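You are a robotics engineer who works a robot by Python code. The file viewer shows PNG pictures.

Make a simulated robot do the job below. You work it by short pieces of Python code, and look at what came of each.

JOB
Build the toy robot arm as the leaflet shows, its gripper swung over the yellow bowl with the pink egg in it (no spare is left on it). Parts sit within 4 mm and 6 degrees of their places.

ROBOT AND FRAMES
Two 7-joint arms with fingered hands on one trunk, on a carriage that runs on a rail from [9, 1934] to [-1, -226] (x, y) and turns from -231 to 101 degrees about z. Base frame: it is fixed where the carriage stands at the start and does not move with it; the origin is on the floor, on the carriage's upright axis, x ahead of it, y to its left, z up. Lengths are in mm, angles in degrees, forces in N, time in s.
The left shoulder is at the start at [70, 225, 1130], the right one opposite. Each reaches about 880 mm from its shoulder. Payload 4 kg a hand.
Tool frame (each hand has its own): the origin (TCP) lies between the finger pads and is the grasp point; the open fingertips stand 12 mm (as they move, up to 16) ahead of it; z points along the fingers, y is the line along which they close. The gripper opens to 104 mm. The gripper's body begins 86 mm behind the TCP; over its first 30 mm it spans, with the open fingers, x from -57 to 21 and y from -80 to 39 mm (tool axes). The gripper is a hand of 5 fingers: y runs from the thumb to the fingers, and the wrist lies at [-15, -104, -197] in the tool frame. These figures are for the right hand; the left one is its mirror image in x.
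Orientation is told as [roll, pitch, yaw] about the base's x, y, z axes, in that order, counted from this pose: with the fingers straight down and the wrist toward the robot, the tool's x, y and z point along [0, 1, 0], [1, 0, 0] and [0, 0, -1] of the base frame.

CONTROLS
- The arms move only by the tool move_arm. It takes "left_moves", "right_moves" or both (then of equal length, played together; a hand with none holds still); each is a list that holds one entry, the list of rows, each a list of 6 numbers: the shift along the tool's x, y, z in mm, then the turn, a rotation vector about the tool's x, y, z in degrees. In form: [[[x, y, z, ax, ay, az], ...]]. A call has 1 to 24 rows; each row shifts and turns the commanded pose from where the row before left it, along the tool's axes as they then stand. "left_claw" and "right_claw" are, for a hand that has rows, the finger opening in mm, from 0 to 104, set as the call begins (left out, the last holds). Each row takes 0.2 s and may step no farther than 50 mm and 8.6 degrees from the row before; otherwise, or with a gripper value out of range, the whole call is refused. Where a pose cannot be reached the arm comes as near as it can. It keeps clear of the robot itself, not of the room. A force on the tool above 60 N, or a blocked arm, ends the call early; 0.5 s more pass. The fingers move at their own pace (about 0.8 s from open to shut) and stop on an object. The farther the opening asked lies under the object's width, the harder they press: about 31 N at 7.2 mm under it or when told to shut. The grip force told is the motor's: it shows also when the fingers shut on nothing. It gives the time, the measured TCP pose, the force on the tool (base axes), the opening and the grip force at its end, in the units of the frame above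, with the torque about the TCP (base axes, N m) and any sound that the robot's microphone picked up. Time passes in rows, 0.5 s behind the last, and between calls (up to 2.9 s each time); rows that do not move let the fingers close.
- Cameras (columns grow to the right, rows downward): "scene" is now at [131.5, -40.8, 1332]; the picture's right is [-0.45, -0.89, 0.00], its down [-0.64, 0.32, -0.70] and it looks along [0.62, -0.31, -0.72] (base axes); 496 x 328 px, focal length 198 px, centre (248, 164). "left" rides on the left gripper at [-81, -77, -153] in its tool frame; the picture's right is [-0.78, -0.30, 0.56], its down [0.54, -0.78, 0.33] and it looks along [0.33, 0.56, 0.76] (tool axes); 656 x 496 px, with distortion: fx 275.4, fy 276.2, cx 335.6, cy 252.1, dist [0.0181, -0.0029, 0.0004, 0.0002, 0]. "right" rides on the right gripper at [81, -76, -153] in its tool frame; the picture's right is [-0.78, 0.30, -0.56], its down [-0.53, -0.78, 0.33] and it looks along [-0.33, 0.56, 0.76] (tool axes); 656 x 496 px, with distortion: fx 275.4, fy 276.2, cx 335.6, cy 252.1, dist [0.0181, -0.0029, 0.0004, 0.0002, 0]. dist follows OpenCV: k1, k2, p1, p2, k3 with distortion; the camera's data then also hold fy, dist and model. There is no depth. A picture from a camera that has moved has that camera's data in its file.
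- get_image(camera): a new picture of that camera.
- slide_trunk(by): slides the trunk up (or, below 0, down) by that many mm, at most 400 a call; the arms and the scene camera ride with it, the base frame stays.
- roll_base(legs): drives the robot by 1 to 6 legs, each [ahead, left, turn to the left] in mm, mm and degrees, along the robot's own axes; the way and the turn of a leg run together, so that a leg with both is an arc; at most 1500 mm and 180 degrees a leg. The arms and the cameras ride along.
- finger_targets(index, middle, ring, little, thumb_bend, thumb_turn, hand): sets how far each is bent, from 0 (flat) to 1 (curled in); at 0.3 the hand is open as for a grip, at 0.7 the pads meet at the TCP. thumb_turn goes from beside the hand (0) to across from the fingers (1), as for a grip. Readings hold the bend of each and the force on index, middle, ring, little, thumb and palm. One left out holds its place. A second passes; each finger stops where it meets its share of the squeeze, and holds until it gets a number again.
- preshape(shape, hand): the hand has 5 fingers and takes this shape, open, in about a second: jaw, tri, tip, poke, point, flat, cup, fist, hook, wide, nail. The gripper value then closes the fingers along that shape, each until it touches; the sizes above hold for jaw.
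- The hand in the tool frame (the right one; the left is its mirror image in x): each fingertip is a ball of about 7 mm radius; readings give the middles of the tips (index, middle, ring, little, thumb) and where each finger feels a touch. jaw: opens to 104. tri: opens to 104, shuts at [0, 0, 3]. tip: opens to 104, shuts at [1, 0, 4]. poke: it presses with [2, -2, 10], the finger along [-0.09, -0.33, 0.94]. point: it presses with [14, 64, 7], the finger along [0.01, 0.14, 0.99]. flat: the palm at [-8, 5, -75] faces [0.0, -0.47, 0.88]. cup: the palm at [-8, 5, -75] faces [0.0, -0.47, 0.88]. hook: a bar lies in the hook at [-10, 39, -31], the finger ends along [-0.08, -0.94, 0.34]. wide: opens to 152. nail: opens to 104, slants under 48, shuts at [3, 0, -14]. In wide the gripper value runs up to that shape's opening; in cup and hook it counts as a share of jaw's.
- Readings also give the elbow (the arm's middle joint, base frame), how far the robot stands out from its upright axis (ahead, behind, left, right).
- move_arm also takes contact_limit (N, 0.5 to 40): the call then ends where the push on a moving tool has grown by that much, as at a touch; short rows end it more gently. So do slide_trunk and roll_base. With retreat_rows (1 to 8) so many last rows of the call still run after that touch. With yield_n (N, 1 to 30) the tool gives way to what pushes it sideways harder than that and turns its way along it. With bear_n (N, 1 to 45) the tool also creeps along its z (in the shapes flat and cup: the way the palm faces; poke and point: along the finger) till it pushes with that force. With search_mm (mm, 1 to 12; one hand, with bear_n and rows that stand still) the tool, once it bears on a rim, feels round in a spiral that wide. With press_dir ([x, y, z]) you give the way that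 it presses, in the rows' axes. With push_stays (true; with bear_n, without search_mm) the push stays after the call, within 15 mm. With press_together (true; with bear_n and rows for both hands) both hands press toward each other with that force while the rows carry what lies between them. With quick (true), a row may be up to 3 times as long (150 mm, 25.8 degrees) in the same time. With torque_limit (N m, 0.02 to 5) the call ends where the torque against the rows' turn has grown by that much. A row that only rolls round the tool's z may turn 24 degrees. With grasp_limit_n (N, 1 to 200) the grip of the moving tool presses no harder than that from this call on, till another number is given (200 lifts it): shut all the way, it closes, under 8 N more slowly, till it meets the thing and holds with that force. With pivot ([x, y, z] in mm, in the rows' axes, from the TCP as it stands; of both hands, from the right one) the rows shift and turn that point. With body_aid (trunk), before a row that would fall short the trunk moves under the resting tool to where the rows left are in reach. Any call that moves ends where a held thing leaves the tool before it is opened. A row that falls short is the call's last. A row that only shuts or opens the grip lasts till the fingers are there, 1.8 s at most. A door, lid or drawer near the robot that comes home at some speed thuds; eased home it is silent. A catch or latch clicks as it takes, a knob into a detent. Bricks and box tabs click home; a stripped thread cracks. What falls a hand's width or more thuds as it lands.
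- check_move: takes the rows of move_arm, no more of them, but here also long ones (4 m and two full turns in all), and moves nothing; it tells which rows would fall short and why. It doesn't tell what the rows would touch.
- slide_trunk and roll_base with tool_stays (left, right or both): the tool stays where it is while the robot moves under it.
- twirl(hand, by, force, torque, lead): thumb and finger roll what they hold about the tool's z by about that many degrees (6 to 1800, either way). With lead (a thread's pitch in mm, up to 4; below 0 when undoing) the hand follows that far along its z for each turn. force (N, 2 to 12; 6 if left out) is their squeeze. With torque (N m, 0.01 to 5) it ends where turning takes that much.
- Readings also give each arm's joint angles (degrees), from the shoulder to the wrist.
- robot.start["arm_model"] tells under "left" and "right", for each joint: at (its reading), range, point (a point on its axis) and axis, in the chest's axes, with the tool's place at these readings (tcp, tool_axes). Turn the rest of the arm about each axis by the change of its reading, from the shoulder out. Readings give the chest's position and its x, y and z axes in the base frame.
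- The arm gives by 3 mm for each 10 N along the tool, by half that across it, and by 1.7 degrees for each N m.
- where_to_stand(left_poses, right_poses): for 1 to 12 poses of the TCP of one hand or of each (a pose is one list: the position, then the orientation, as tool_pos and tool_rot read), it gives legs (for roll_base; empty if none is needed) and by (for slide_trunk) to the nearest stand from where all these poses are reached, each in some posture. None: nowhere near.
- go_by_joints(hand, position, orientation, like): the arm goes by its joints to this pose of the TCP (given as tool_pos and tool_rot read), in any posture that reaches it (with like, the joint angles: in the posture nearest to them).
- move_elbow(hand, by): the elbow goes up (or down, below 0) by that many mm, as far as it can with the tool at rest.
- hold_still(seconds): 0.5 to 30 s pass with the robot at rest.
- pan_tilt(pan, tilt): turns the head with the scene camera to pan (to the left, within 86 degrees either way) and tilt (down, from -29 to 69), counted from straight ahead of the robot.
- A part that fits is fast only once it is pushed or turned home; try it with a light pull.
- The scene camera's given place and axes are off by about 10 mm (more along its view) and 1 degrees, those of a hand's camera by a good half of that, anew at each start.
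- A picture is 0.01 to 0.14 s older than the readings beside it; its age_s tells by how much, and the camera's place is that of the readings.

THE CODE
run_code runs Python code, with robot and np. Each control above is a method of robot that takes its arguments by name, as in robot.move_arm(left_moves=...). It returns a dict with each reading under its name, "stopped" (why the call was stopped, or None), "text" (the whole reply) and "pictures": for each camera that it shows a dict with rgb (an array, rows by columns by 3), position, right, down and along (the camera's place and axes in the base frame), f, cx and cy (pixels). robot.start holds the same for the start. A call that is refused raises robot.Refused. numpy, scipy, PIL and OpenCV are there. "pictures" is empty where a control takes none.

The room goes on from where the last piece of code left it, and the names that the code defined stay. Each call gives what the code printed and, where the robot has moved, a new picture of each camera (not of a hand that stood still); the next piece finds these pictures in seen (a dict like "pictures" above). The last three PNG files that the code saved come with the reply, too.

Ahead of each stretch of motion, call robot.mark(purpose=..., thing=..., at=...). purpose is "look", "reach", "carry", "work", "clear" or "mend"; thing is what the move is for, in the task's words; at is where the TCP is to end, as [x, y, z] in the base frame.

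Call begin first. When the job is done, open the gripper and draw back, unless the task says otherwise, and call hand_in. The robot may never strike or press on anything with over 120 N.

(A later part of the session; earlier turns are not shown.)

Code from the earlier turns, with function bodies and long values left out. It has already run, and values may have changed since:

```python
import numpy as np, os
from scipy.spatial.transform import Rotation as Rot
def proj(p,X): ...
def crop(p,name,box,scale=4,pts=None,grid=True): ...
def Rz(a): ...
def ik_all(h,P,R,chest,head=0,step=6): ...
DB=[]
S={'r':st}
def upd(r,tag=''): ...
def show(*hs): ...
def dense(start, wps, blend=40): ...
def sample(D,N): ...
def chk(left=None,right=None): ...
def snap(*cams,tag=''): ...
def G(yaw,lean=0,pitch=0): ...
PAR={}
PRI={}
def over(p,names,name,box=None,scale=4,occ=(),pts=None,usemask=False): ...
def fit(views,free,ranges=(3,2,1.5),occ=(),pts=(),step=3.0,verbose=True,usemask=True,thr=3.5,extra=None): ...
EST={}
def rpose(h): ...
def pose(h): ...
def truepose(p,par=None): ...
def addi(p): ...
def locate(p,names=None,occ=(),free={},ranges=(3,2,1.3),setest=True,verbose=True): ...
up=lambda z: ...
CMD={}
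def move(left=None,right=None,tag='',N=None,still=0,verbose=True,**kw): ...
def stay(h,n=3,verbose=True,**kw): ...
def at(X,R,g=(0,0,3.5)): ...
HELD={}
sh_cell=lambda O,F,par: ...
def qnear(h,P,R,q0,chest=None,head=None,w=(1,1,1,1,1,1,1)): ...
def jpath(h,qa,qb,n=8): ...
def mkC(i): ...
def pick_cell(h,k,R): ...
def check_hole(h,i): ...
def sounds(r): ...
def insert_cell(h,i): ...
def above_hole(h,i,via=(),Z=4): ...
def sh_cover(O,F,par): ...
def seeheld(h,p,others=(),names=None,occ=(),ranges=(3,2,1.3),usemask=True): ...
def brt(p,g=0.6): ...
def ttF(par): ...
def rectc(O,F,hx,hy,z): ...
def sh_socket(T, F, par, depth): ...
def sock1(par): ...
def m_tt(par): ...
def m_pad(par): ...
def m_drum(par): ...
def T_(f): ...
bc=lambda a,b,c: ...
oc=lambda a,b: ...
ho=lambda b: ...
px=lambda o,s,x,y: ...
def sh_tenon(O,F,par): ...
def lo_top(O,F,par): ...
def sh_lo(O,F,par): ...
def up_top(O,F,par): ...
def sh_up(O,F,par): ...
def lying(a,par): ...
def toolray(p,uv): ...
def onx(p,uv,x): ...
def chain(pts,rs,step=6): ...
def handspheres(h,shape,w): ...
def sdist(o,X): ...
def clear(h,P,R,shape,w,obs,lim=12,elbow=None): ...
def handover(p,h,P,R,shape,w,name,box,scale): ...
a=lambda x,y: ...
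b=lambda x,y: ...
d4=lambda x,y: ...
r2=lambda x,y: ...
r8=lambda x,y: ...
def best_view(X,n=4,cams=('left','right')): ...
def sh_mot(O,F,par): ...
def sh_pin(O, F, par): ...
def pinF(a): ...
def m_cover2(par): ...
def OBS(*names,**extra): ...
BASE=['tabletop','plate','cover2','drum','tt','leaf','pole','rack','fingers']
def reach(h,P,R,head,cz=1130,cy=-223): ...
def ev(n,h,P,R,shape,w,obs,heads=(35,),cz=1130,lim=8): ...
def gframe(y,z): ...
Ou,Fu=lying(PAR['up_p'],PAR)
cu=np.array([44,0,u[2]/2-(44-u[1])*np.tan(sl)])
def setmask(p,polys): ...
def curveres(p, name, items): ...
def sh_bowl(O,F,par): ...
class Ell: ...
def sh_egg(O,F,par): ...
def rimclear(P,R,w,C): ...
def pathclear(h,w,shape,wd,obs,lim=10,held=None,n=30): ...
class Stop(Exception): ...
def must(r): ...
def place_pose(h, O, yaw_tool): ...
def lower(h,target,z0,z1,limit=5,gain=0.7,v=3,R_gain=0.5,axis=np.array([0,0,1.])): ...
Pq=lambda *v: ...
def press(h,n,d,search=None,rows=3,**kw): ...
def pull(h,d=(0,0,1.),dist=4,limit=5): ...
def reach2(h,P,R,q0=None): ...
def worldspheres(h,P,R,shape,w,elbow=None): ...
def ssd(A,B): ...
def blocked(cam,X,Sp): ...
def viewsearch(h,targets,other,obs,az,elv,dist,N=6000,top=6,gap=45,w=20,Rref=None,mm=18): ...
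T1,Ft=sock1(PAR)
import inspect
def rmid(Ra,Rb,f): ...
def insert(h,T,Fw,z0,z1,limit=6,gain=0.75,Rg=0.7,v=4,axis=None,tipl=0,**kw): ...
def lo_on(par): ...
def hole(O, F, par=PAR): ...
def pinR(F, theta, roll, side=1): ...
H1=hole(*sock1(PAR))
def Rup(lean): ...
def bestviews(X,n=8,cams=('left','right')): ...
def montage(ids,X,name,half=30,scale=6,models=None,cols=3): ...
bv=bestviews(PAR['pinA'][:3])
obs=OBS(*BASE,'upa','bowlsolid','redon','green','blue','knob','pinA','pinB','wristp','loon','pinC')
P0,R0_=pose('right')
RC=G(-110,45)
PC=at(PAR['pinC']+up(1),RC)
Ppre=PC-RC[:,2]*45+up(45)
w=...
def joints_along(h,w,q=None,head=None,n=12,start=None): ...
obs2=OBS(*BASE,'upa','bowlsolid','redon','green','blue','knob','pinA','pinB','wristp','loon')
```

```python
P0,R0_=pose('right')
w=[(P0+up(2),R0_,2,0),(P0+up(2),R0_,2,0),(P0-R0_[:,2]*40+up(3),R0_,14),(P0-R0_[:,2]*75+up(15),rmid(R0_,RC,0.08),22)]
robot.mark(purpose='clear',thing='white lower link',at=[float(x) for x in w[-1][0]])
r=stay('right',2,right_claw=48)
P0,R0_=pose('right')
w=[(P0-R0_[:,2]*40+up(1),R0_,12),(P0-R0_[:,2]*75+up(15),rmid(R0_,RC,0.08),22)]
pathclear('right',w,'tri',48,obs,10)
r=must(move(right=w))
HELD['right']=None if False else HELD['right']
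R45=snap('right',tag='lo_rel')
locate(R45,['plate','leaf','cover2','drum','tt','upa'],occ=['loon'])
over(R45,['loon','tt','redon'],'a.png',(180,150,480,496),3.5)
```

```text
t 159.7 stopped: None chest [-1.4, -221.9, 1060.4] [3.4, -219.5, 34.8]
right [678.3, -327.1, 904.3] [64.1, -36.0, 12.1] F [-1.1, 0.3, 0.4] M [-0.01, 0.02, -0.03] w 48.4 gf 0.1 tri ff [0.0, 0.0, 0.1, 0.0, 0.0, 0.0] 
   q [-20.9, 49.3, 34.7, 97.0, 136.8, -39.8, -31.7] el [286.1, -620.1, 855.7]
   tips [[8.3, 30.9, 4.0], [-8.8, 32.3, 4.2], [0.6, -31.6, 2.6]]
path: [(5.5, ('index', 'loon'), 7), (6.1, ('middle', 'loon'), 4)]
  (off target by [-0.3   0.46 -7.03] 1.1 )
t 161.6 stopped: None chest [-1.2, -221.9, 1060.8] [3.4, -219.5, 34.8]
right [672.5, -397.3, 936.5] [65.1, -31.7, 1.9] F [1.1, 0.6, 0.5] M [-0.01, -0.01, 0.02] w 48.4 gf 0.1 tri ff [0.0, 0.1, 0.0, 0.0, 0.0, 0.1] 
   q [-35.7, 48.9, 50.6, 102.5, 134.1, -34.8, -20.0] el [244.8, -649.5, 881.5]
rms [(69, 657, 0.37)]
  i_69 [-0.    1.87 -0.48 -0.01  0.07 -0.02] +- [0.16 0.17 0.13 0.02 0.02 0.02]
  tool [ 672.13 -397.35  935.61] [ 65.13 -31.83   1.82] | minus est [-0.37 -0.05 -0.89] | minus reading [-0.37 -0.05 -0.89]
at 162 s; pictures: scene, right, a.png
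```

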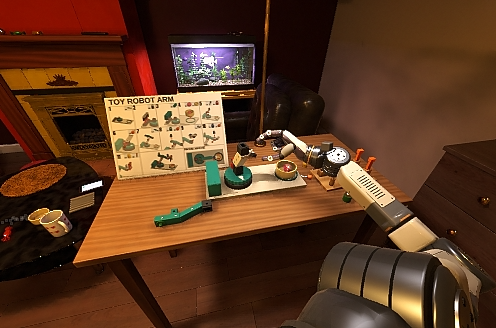

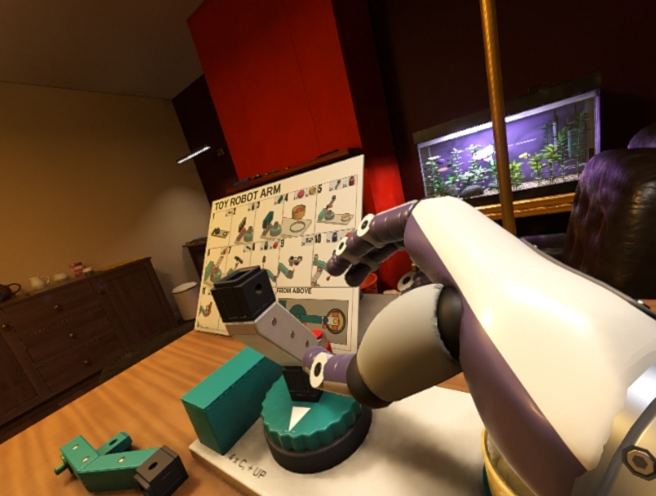

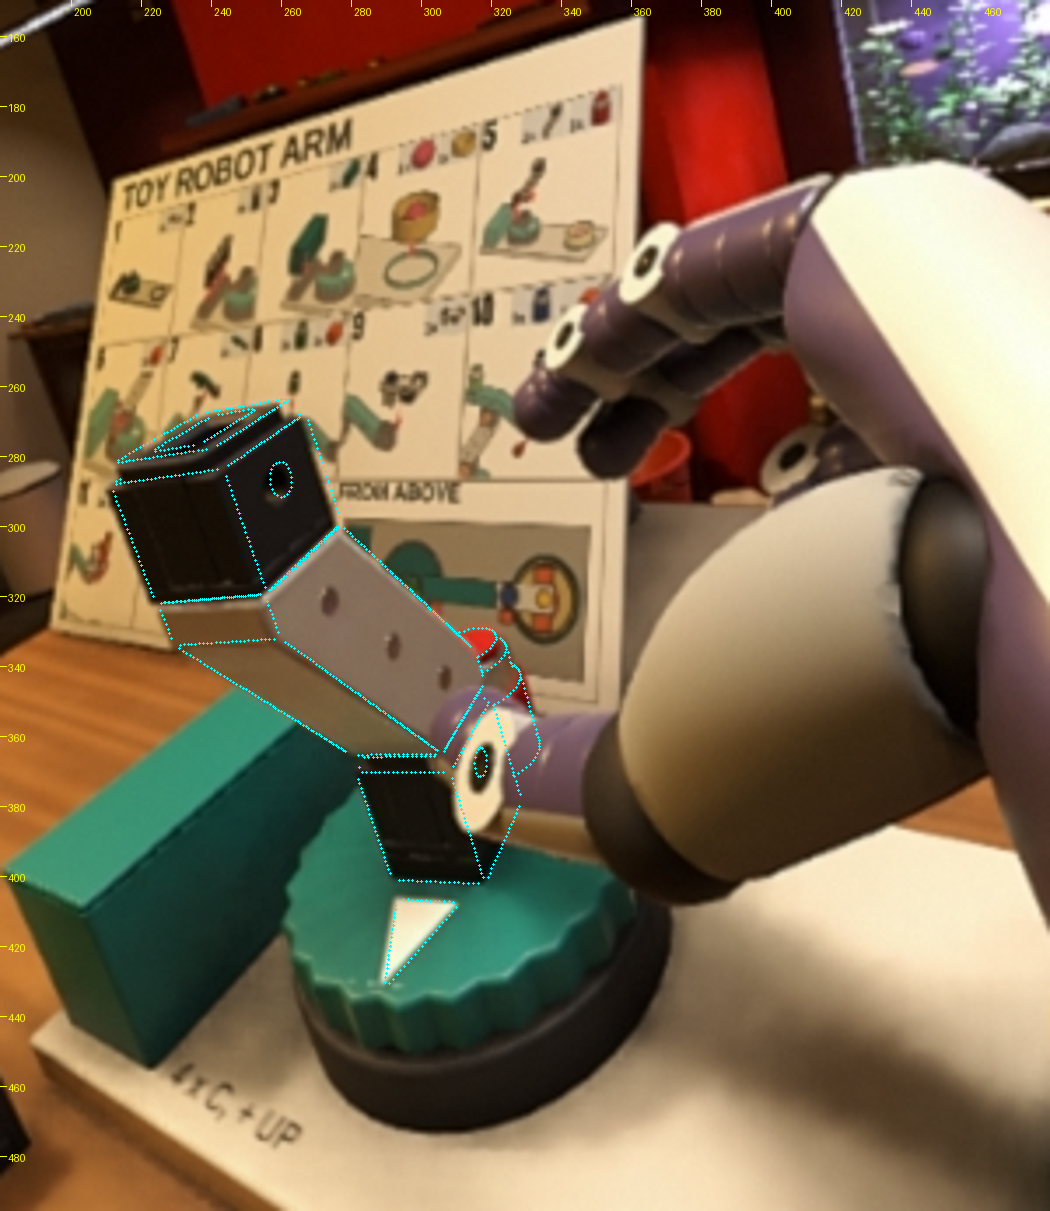

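```python
setmask(R45,[[(302,350),(318,345),(335,350),(358,350),(380,300),(440,275),(470,290),(656,300),(656,496),(480,496),(460,380),(380,410),(350,398),(312,390),(302,368)],[(325,265),(345,235),(410,195),(656,195),(656,300),(345,290)]])
fit([(R45,['loon','tt','plate','cover2','drum','leaf','upa'])],{'loT':None,'tt':None,'i_%d'%R45['id']:None},ranges=(2,1.5,1.2))
print(PAR['tt'],PAR['loT'])
T1,Ft=lo_on(PAR); Ft=sock1(PAR)[1]; H1=hole(*sock1(PAR)); print(H1)
# after turning the base
def rotbase(P,R,da,c=np.array([3.4,-219.5,0])): return c+Rz(da)@(P-c),Rz(da)@R
Pb,Rb=rotbase(*pose('right'),-15); print(Pb)
for da in (-5,-10,-15): print(clear('right',*rotbase(*pose('right'),da),'tri',48,obs,40))
RC=G(-105,45); PC=at(PAR['pinC']+up(1),RC); Ppre=PC-RC[:,2]*25+up(55)
w=[(np.array([640,-640,935.]),rmid(Rb,RC,0.55),35),(Ppre,RC,25)]
old=S['r']['robot x, y, heading'][2]
joints_along('right',w,head=20,start=(Pb,Rb),n=8)
print(clear('right',Ppre,RC,'tip',104,obs,30))
```

```text
rms [(69, 868, 0.34)]
  loT [0.94 0.3 ] +- [0.16 0.1 ]
  tt [-167.11] +- [0.19]
  i_69 [-0.2   1.93 -0.5  -0.01  0.09 -0.02] +- [0.15 0.17 0.12 0.02 0.02 0.02]
[-167.11] [0.94 0.3 ]
[ 695.68 -306.2   856.01]
[ 603.32 -564.37  935.61]
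[]
[]
[]
[ 609. -576.  936.] [-44.  50.  53. 107. 131. -23. -12.] [ 108. -709.  903.] 425
[ 618. -595.  935.] [-35.  43.  53. 114.  78. -26.  39.] [ 107. -681.  858.] 396
[ 627. -615.  935.] [-21.  36.  52. 119.  46. -43.  62.] [ 136. -637.  807.] 371
[ 631. -634.  933.] [-13.  34.  49. 122.  27. -58.  76.] [ 166. -616.  791.] 354
[ 629. -663.  929.] [ -7.  35.  46. 123.  13. -72.  86.] [ 192. -610.  790.] 351
[ 615. -695.  920.] [ -3.  36.  44. 122.   3. -85.  92.] [ 213. -609.  794.] 356
[ 600. -728.  911.] [  1.  38.  41. 118.  -5. -96.  97.] [ 236. -611.  803.] 374
[ 593. -744.  907.] [   3.   40.   40.  115.   -9. -102.   99.] [ 248. -614.  810.] 388
[]
at 162 s; pictures: none, as the robot has not moved
```

```python
robot.mark(purpose='reach',thing='pin',at=[float(x) for x in PC])
r=robot.roll_base(legs=[[0,0,-15]]); upd(r); EST['right']=None; EST['left']=None; CMD['right']=None; CMD['left']=None; show('right'); must(r)
w=[(np.array([640,-640,935.]),rmid(pose('right')[1],RC,0.55),35),(Ppre,RC,25)]
pathclear('right',w,'tri',48,obs,20)
c=chk(right=w)
if 'every row is in reach' in c['text']:
    r=must(move(right=w))
    r=robot.preshape(shape='tip',hand='right'); upd(r); show('right')
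    R46=snap('right',tag='preC')
    over(R46,['pinC','rack','fingers','blue','pinB','knob'],'a.png',(0,0,656,496),1.8)
```

```text
t 163.0 stopped: None chest [-1.4, -221.5, 1060.9] [-3.5, -222.7, 20.0]
right [604.1, -562.8, 936.1] [65.1, -31.8, -13.0] F [0.2, 0.4, 0.0] M [-0.03, 0.04, 0.0] w 48.4 gf 0.1 tri ff [0.0, 0.1, 0.0, 0.1, 0.1, 0.1] 
   q [-35.7, 48.9, 50.6, 102.5, 134.1, -34.9, -20.0] el [125.1, -700.6, 883.0]
path: []
check (16 rows): every row is in reach
right fingertips at the last pose, as now bent (base frame): [[593.0, -778.0, 910.0], [582.0, -776.0, 899.0], [540.0, -724.0, 928.0], [528.0, -719.0, 926.0], [603.0, -715.0, 905.0]]
  (off target by [ 0.67 -1.42  2.65] 0.2 )
t 168.2 stopped: None chest [-1.3, -221.9, 1060.6] [-3.5, -222.8, 19.9]
right [593.8, -745.9, 909.3] [44.9, 0.1, -105.1] F [0.5, -0.1, -0.2] M [0.02, 0.01, 0.01] w 48.3 gf 0.0 tri ff [0.0, 0.1, 0.1, 0.0, 0.1, 0.1] 
   q [26.7, 19.3, 48.3, 115.0, -30.1, -91.9, 69.5] el [331.6, -479.1, 782.7]
t 169.1 stopped: None chest [-1.4, -221.9, 1060.6] [-3.5, -222.8, 19.9]
right [593.9, -745.8, 909.3] [44.9, 0.1, -105.0] F [0.6, 0.0, -0.3] M [-0.02, 0.0, 0.06] w 97.5 gf 0.0 tip ff [0.1, 0.0, 0.1, 0.1, 0.0, 0.0] 
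   q [26.7, 19.3, 48.3, 115.0, -30.0, -91.9, 69.5] el [331.6, -479.1, 782.7]
at 169 s; pictures: scene, right, left, a.png
```

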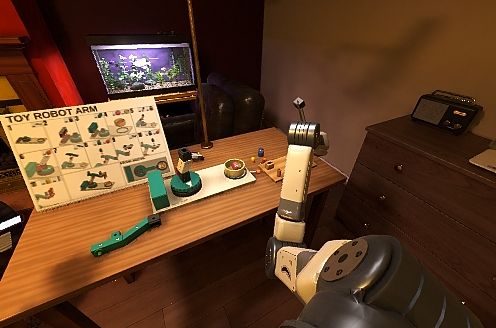

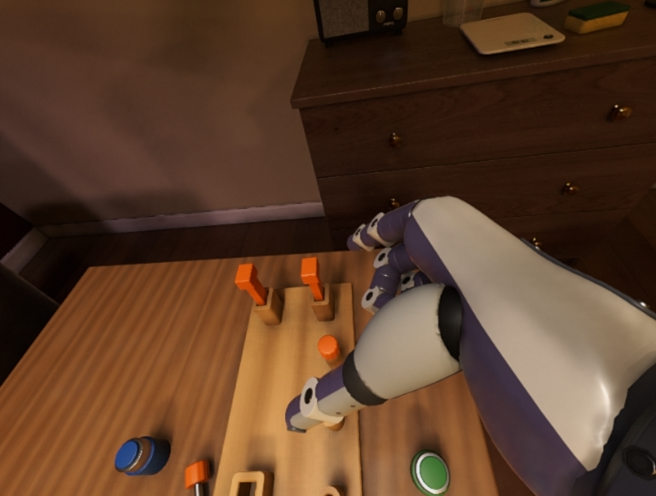

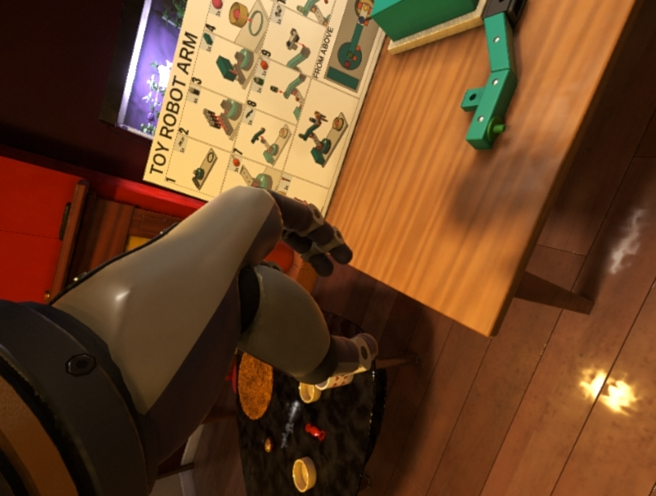

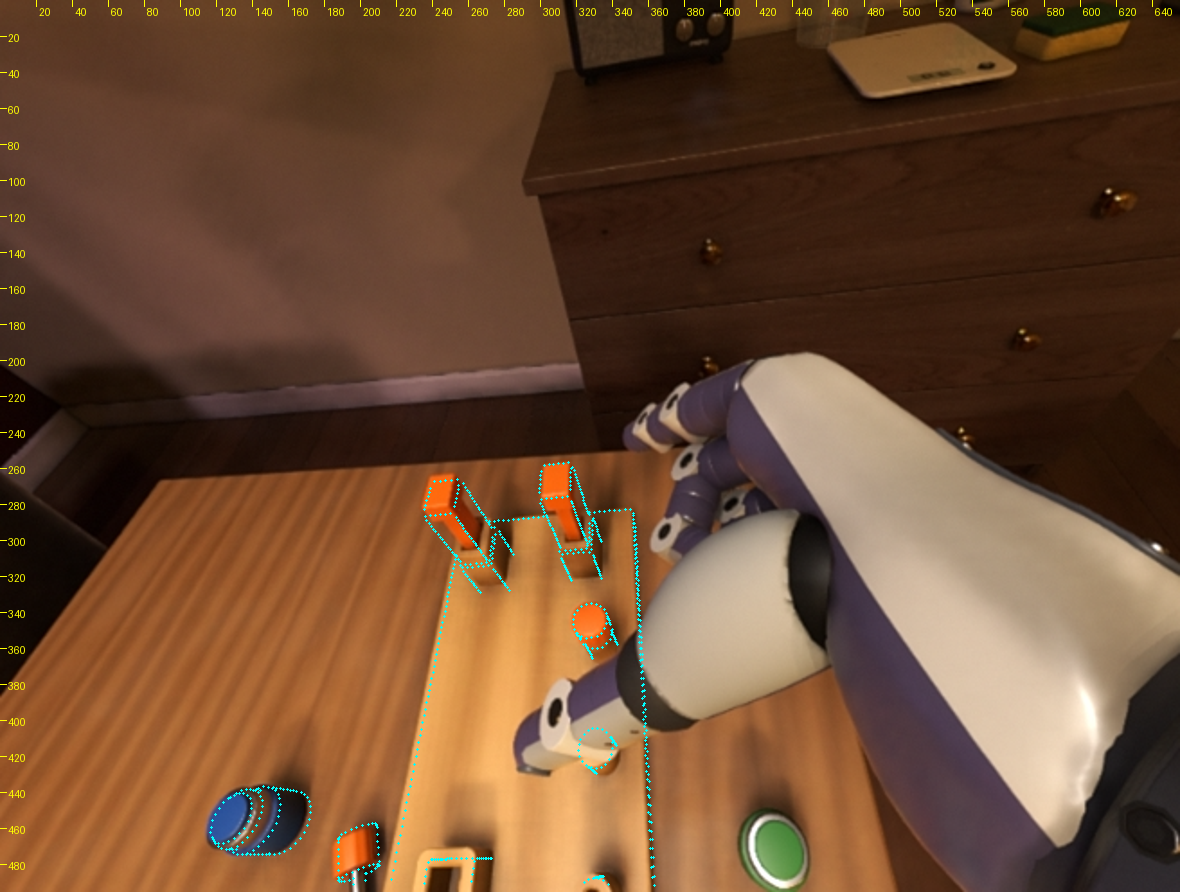

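```python
crop(R46,'a.png',(305,320,355,375),18)
crop(R46,'b.png',(225,245,345,335),10)
crop(R46,'c.png',(170,440,230,496),16)
```

```text
at 169 s; pictures: a.png, b.png, c.png
```

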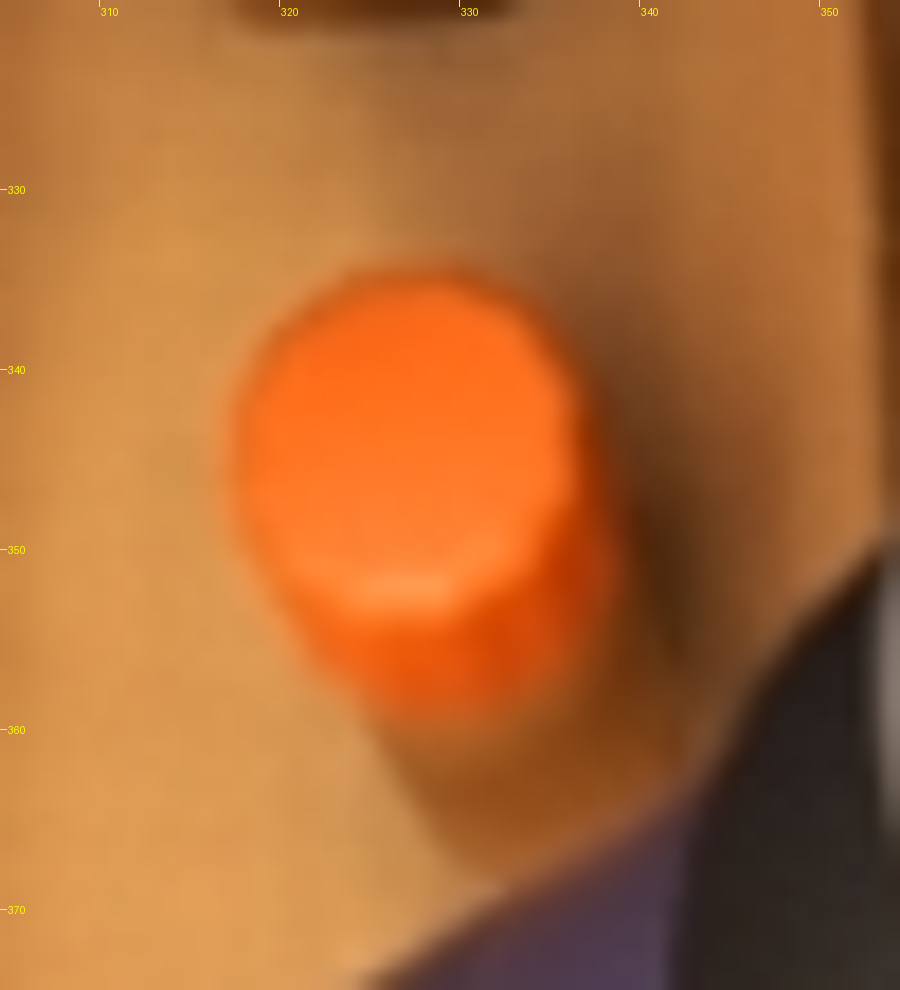

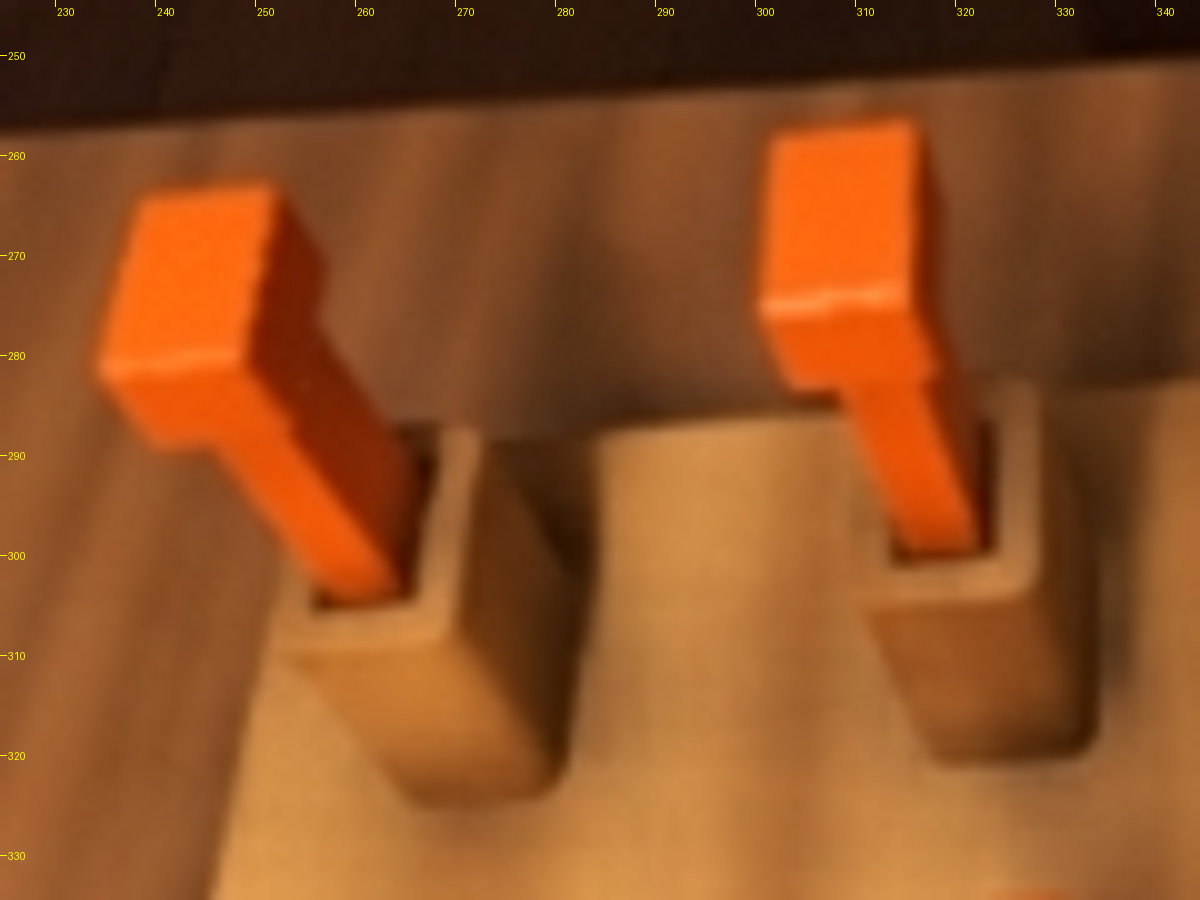

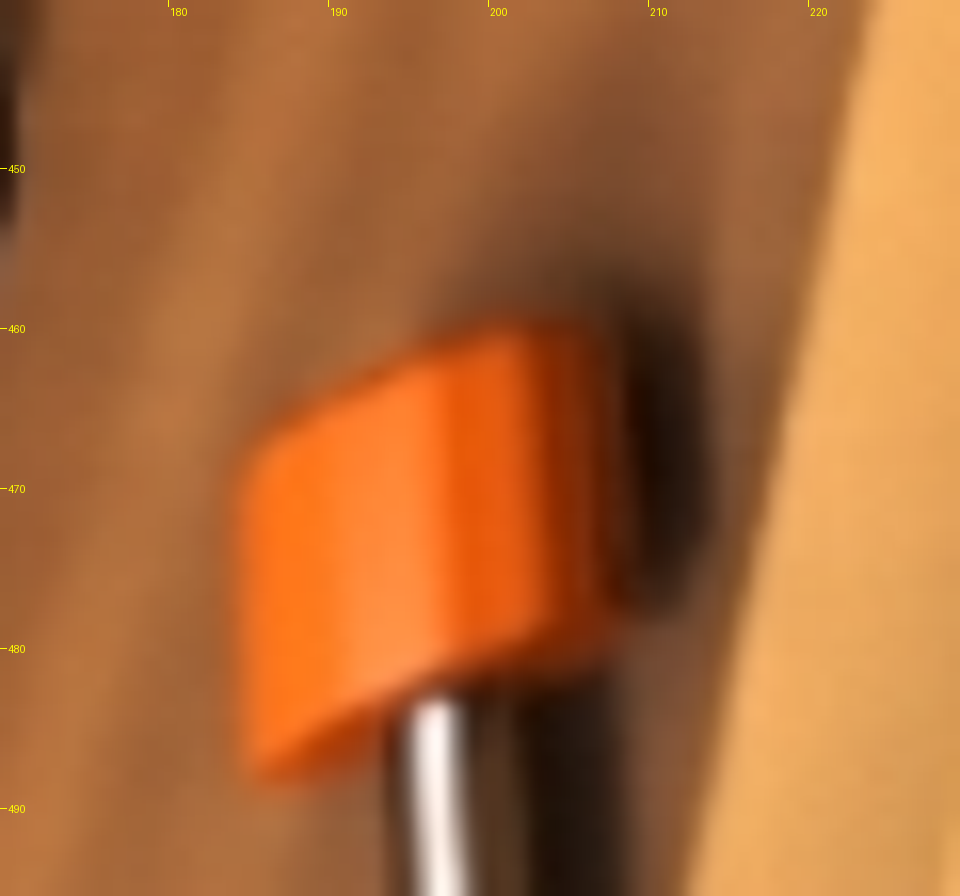

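```python
print(PRI['pinC'],PRI['pin'],PRI['pinA'],PRI['pinB'])
setmask(R46,[[(284,410),(300,380),(340,360),(360,320),(355,300),(345,240),(420,190),(656,190),(656,496),(530,496),(455,375),(380,410),(335,425),(290,435)]])
addi(R46)
for i in (50,48,47): print(i,'mask' in DB[i], 'i_%d'%i in PAR)
fit([(R46,['pinC','pinB','blue','green']),(DB[32],['pinC']),(DB[48],['pinA']),(DB[47],['pinA']),(DB[51],['pinA'])],{'pinC':None,'pin':[0,1],'pinA':None,'pinB':None,'i_%d'%R46['id']:None},ranges=(2.5,1.8,1.2),step=1.5)
print(truepose(R46))
montage([R46['id'],32],PAR['pinC'],'a.png',22,12,models=['pinC'])
montage([48,51],PAR['pinA'][:3]+[3,6,0],'b.png',50,6,models=['pinA'])
montage([R46['id']],PAR['pinB'][:3],'c.png',22,12,models=['pinB'])
```

```text
Traceback (most recent call last):
  File "code117", line 1, in <module>
    print(PRI['pinC'],PRI['pin'],PRI['pinA'],PRI['pinB'])
          ~~~^^^^^^^^
KeyError: 'pinC'
at 169 s; pictures: none, as the robot has not moved
```

```python
print([k for k in PRI if not k.startswith('i_')])
PRI['pinC']=(PAR['pinC'].copy(),np.array([3,3,2.]))
PRI['pin']=(PAR['pin'].copy(),np.array([1,2,0.5,2.]))
PRI['pinA']=(PAR['pinA'].copy(),np.array([3,3,1.5,5,8.]))
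PRI['pinB']=(PAR['pinB'].copy(),np.array([3,3,1.5,5,8.]))
setmask(R46,[[(284,410),(300,380),(340,360),(360,320),(355,300),(345,240),(420,190),(656,190),(656,496),(530,496),(455,375),(380,410),(335,425),(290,435)]])
addi(R46)
for i in (50,48,47,51,32): print(i,'mask' in DB[i], 'i_%d'%i in PAR)
fit([(R46,['pinC','pinB','blue','green']),(DB[32],['pinC']),(DB[48],['pinA']),(DB[47],['pinA']),(DB[51],['pinA'])],{'pinC':None,'pin':[0,1],'pinA':None,'pinB':None,'i_%d'%R46['id']:None},ranges=(2.5,1.8,1.2),step=1.5)
print(truepose(R46))
montage([R46['id'],32],PAR['pinC'],'a.png',22,12,models=['pinC'])
montage([48,51],PAR['pinA'][:3]+[3,6,0],'b.png',50,6,models=['pinA'])
montage([R46['id']],PAR['pinB'][:3],'c.png',22,12,models=['pinB'])
```

```text
['c_left', 'c_right', 'c_scene', 'held_left', 'held_right', 'bowl', 'plate', 'loT']
50 False False
48 True True
47 True True
51 True True
32 True True
rms [(70, 398, 0.45), (32, 22, 0.39), (48, 107, 0.36), (47, 93, 0.33), (51, 83, 0.41)]
  pinC [ 613.01 -750.15  829.81] +- [0.15 0.21 0.4 ]
  pin [ 8.27 14.94  2.5  29.  ] +- [0.07 0.13]
  pinA [ 668.07 -594.02  790.68   64.66    2.07] +- [0.28 0.13 0.85 0.2  0.2 ]
  pinB [ 726.64 -661.21  788.08  110.36    9.02] +- [0.89 0.11 1.58 0.67 0.9 ]
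  i_70 [ 0.3   0.48  0.95  0.03 -0.   -0.19] +- [0.3  0.26 0.22 0.06 0.05 0.04]
(array([ 594.23, -746.34,  907.86]), array([[ 0.69, -0.26,  0.68],
       [-0.18, -0.97, -0.18],
       [ 0.7 ,  0.  , -0.71]]))
at 169 s; pictures: b.png, t.png, c.png
```

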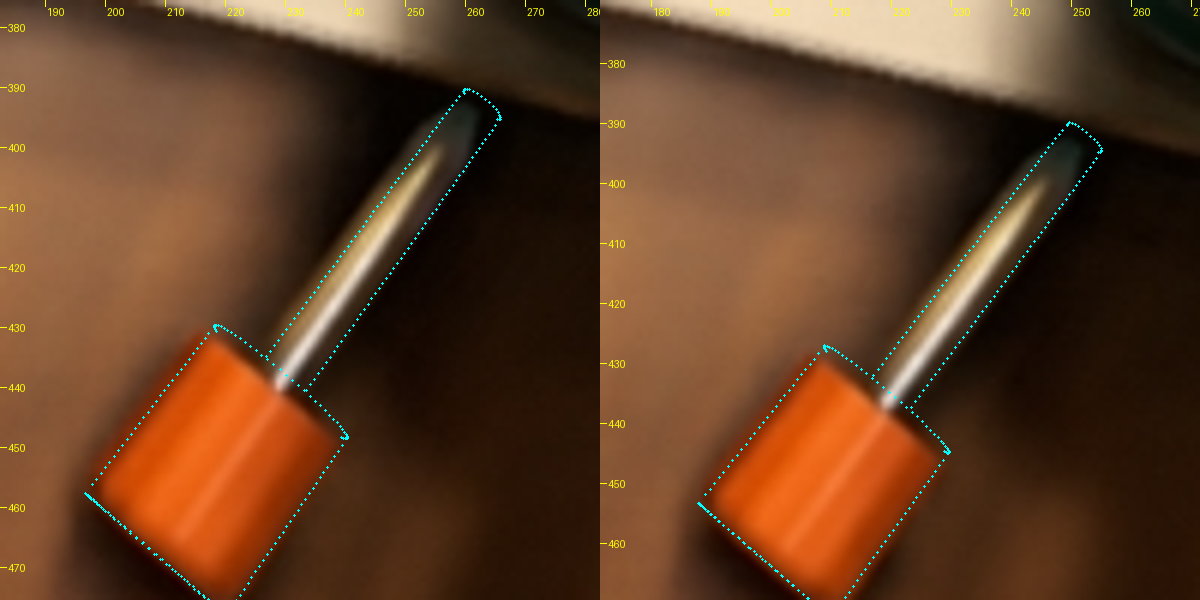

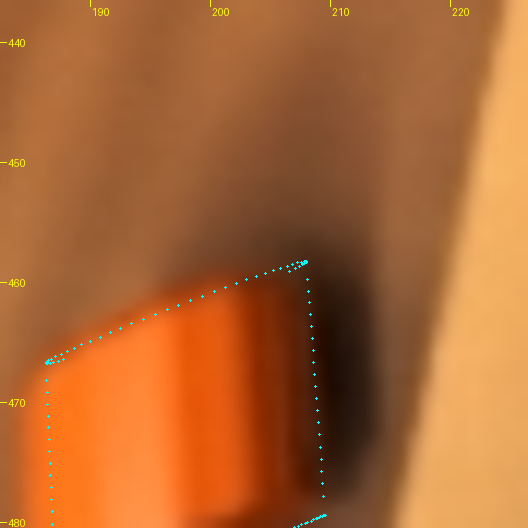

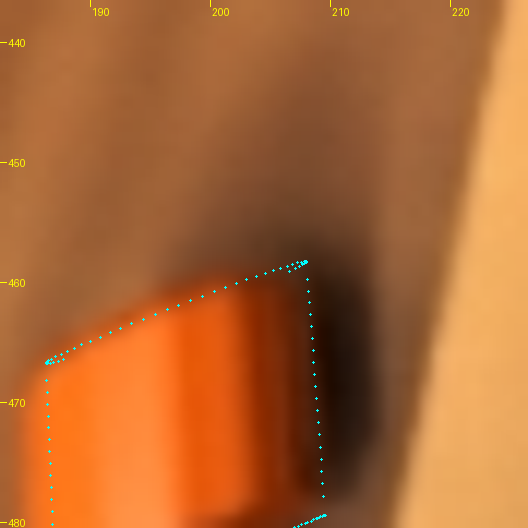

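```python
def montage(ids,X,name,half=30,scale=6,models=None,cols=3):
    from PIL import Image
    ims=[]
    for i in ids:
        p=DB[i] if isinstance(i,int) else i; uv=np.array(proj(p,np.array(X,float))).ravel()[:2].astype(int); box=(uv[0]-half,uv[1]-half,uv[0]+half,uv[1]+half); box=tuple(int(b) for b in box)
        if models: over(p,models,'/tmp/t.bmp',box,scale); ims.append(Image.open('/tmp/t.bmp').copy())
        else: ims.append(crop(p,'/tmp/t.bmp',box,scale))
    w,h=ims[0].size; M=Image.new('RGB',(w*min(cols,len(ims)),h*((len(ims)+cols-1)//cols)))
    for k,im in enumerate(ims): M.paste(im,((k%cols)*w,(k//cols)*h))
    M.save(name)
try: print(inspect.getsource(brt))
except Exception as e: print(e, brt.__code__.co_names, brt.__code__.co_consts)
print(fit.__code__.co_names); print(R46.keys())
def orange(p):
    a=np.asarray(p['rgb']).astype(float); v=(a[...,0]-1.75*a[...,1])/(a[...,0]+25)
    g=np.clip((v+0.02)/0.22,0,1)*255
    q={k:v_ for k,v_ in p.items() if not k.startswith('_') and k not in ('lab','g','grad','gray','f32')}; q['rgb']=np.repeat(g[...,None],3,2).astype(np.uint8); return q
montage([orange(R46),orange(DB[32]),R46,DB[32]],PAR['pinC'],'a.png',22,11,models=['pinC'],cols=2)
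montage([orange(DB[48]),orange(DB[51])],PAR['pinA'][:3]+[3,6,0],'b.png',50,6,models=['pinA'])
```

```text
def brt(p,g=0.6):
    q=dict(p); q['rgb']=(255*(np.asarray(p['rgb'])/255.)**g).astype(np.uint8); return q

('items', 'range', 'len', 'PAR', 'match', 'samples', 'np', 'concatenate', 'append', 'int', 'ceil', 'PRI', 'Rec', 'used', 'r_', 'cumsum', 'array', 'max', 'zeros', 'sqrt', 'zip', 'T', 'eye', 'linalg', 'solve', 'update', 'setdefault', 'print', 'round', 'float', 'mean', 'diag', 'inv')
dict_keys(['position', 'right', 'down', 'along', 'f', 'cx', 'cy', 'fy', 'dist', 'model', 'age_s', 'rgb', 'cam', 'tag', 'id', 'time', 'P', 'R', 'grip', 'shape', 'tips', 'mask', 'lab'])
at 169 s; pictures: a.png, b.png
```

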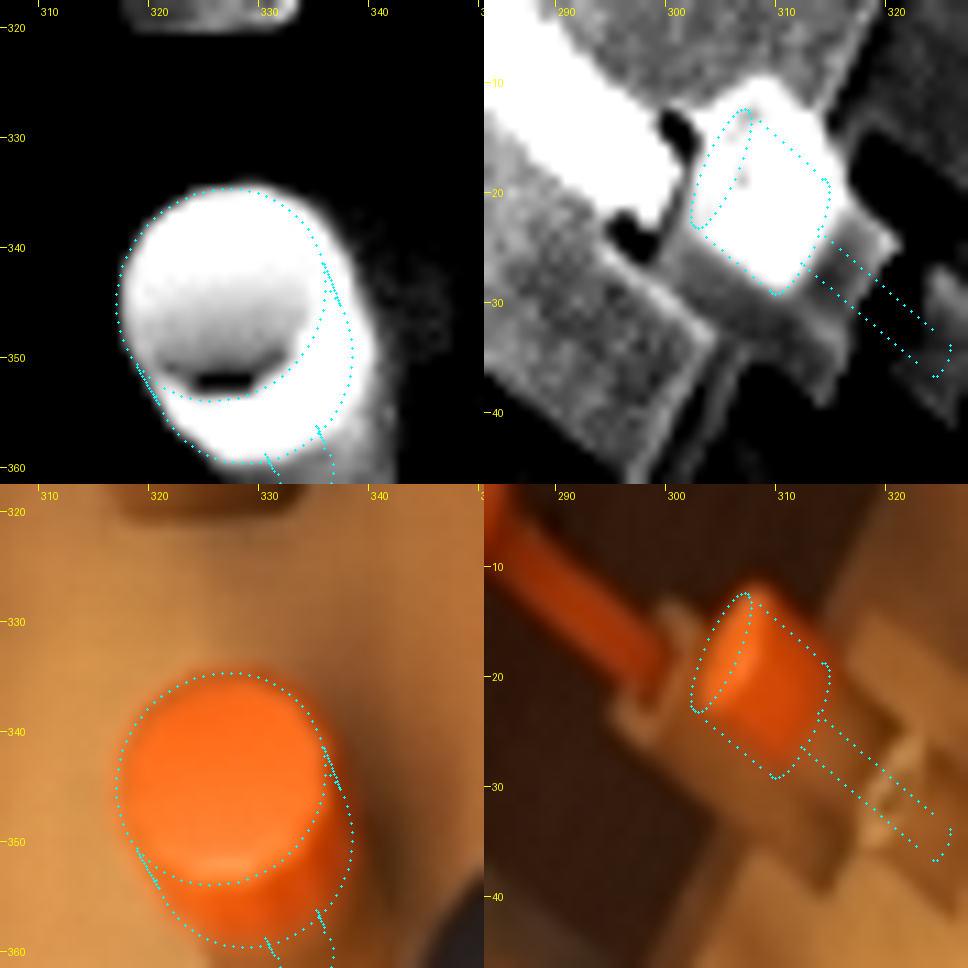

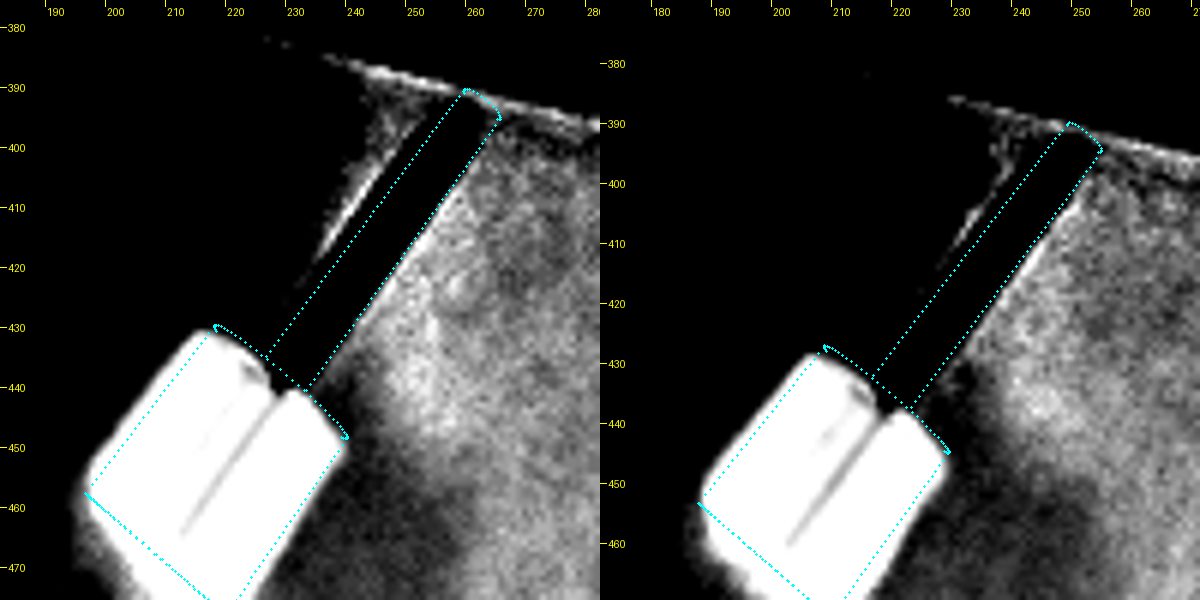

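```python
PAR['pin']=np.array([8.2,15.,3.0,27.5]); PRI['pin']=(PAR['pin'].copy(),np.array([0.3,1,0.3,1.]))
EST['right']=truepose(R46)
gp=(0.7,0,3.5)
PC=at(PAR['pinC']+up(1.2),RC,gp)
w=[(PC+up(25)-RC[:,2]*6,RC,14),(PC,RC,7)]
obs=OBS(*BASE,'upa','bowlsolid','redon','green','blue','knob','pinA','pinB','wristp','loon','pinC')
pathclear('right',w,'tip',36,obs,14)
print(clear('right',PC+up(45)-RC[:,2]*15,RC,'tip',70,obs,20))
r=must(move(right=w,right_claw=36,contact_limit=8))
R47=snap('right',tag='atC')
over(R47,['pinC','rack','fingers'],'a.png',(230,200,430,400),5)
print(S['r']['right_fingertips'])
```

```text
path: [(9.8, ('thumb', 'pinC'), 27), (10.1, ('index', 'pinC'), 25), (10.3, ('thumb', 'rack'), 29), (12.3, ('index', 'fingers'), 29), (13.0, ('index', 'rack'), 29)]
[(19.6, 'index', 'fingers')]
  (off target by [-2.54  0.28 -0.89] 0.1 )
t 174.7 stopped: None chest [-1.6, -222.6, 1060.6] [-3.5, -222.8, 19.9]
right [607.6, -749.1, 832.1] [44.9, 0.1, -105.0] F [-0.2, -0.8, -0.6] M [0.04, 0.01, 0.0] w 38.0 gf 0.0 tip ff [0.0, 0.1, 0.1, 0.0, 0.0, 0.0] 
   q [20.6, 13.6, 50.6, 109.6, -29.6, -80.0, 76.1] el [292.5, -456.1, 760.9]
[[0.2, 25.4, 4.1], [-9.2, -4.3, -47.3], [-24.8, -6.4, -55.3], [-35.8, -8.1, -61.9], [-0.6, -26.2, 3.0]]
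at 175 s; pictures: scene, right, a.png
```

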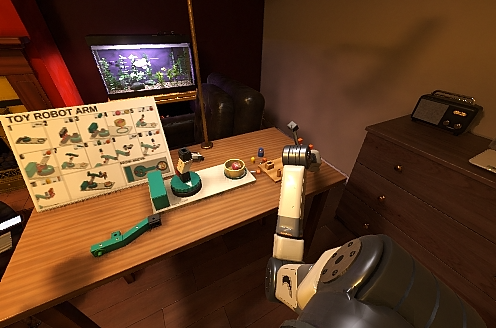

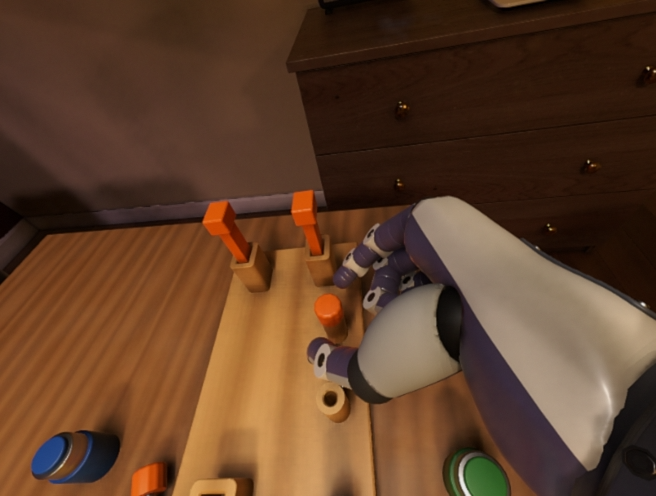

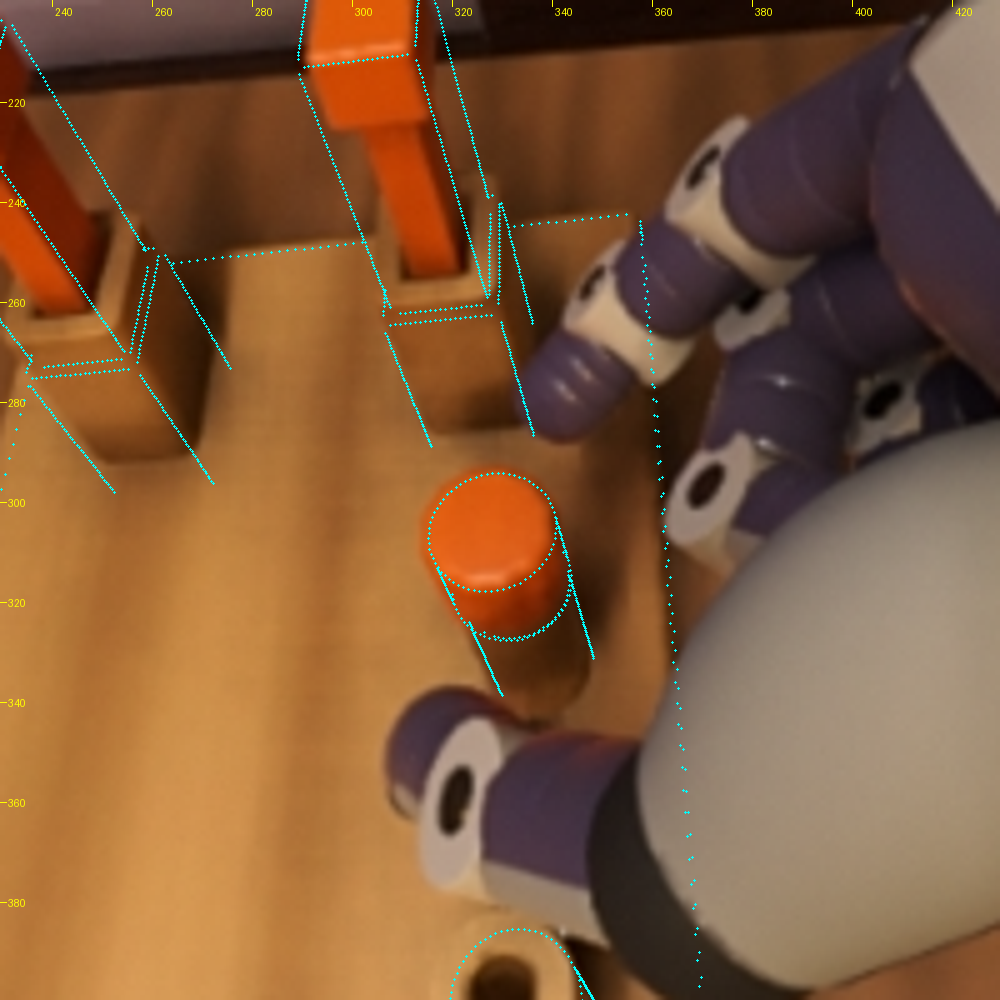

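```python
setmask(R47,[[(305,350),(315,335),(335,343),(356,345),(362,310),(366,285),(340,290),(330,280),(345,250),(410,195),(656,190),(656,496),(530,496),(455,375),(380,410),(345,388),(310,380)]])
addi(R47)
fit([(R46,['pinC','blue','green']),(R47,['pinC','blue','green']),(DB[32],['pinC'])],{'pinC':None,'i_%d'%R46['id']:None,'i_%d'%R47['id']:None},ranges=(2.5,1.8,1.2),step=1.5)
P,R=truepose(R47); EST['right']=(P,R); print(P,rpose('right')[0]); print('head centre in tool',R.T@(PAR['pinC']-P))
tips=np.array(S['r']['right_fingertips'])
pts=[np.array(proj(R47,P+R@t)).ravel()[:2] for t in tips[[0,4]]]
over(R47,['pinC'],'a.png',(295,260,375,380),9,pts=pts)
```

```text
rms [(70, 324, 0.5), (71, 247, 0.42), (32, 14, 0.36)]
  pinC [ 614.02 -750.76  829.83] +- [0.13 0.2  0.39]
  i_70 [-0.01  0.23  0.72  0.04  0.01 -0.27] +- [0.29 0.25 0.22 0.06 0.05 0.04]
  i_71 [ 0.35 -0.29  0.31 -0.02 -0.14  0.02] +- [0.24 0.2  0.17 0.07 0.05 0.04]
[ 608.72 -749.8   832.54] [ 607.6 -749.1  832.1]
head centre in tool [ 1.87 -0.43  5.71]
at 175 s; pictures: a.png
```

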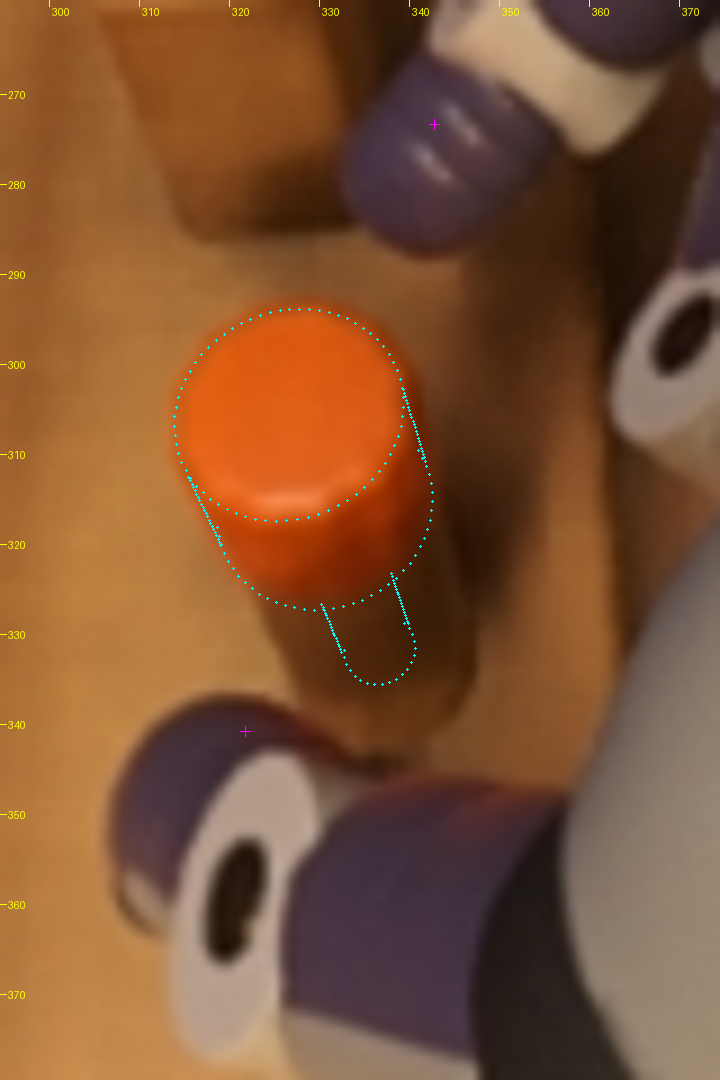

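```python
P,R=pose('right'); e=R@np.array([0.707,0,0.707])
r=must(move(right=[(P+e*2.3+up(0.5),R,2)]))
R48=snap('right',tag='atC2'); R48['mask']=R47['mask']; addi(R48)
fit([(R48,['pinC','blue','green'])],{'i_%d'%R48['id']:None},ranges=(2.5,1.8,1.2),step=1.5)
P,R=truepose(R48); EST['right']=(P,R); t=R.T@(PAR['pinC']-P); print('head centre in tool',t, 'perp',(t-[0,0,3.5])@np.array([.707,0,.707]))
if abs((t-[0,0,3.5])@np.array([.707,0,.707]))<1.2:
    r=stay('right',4,right_claw=0,grasp_limit_n=16)
    R49=snap('right',tag='gripC'); over(R49,['pinC'],'a.png',(295,260,375,380),9); print(S['r']['right_touch'])
```

```text
t 175.5 stopped: None chest [-1.4, -222.5, 1060.6] [-3.5, -222.8, 19.9]
right [610.5, -749.6, 832.6] [44.9, 0.1, -105.0] F [-0.2, 0.2, -0.9] M [0.0, -0.01, -0.04] w 38.0 gf 0.1 tip ff [0.0, 0.0, 0.0, 0.1, 0.0, 0.1] 
   q [21.1, 13.9, 50.4, 109.0, -29.8, -79.9, 76.1] el [297.8, -454.9, 763.6]
rms [(72, 268, 0.47)]
  i_72 [-1.06  0.69  0.95  0.06  0.12 -0.29] +- [0.19 0.19 0.17 0.07 0.04 0.03]
head centre in tool [ 0.04 -0.72  3.31] perp -0.10646152820036067
t 177.9 stopped: None chest [-1.5, -222.5, 1060.5] [-3.5, -222.8, 19.9]
right [610.4, -749.7, 832.7] [44.9, 0.1, -105.0] F [0.1, 0.3, 0.5] M [-0.03, -0.01, 0.02] w 14.1 gf 15.9 tip ff [14.1, 0.0, 0.0, 0.1, 13.7, 0.1] 
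   q [21.1, 13.9, 50.4, 109.0, -29.8, -79.9, 76.1] el [297.8, -454.9, 763.6]
   tips [[0.7, 12.8, 3.5], [-8.9, -3.5, -56.2], [0.4, -13.7, 1.6]]
[[-0.3, 8.7, 2.8], None, None, None, [1.2, -9.1, 3.0]]
at 178 s; pictures: scene, right, a.png
```

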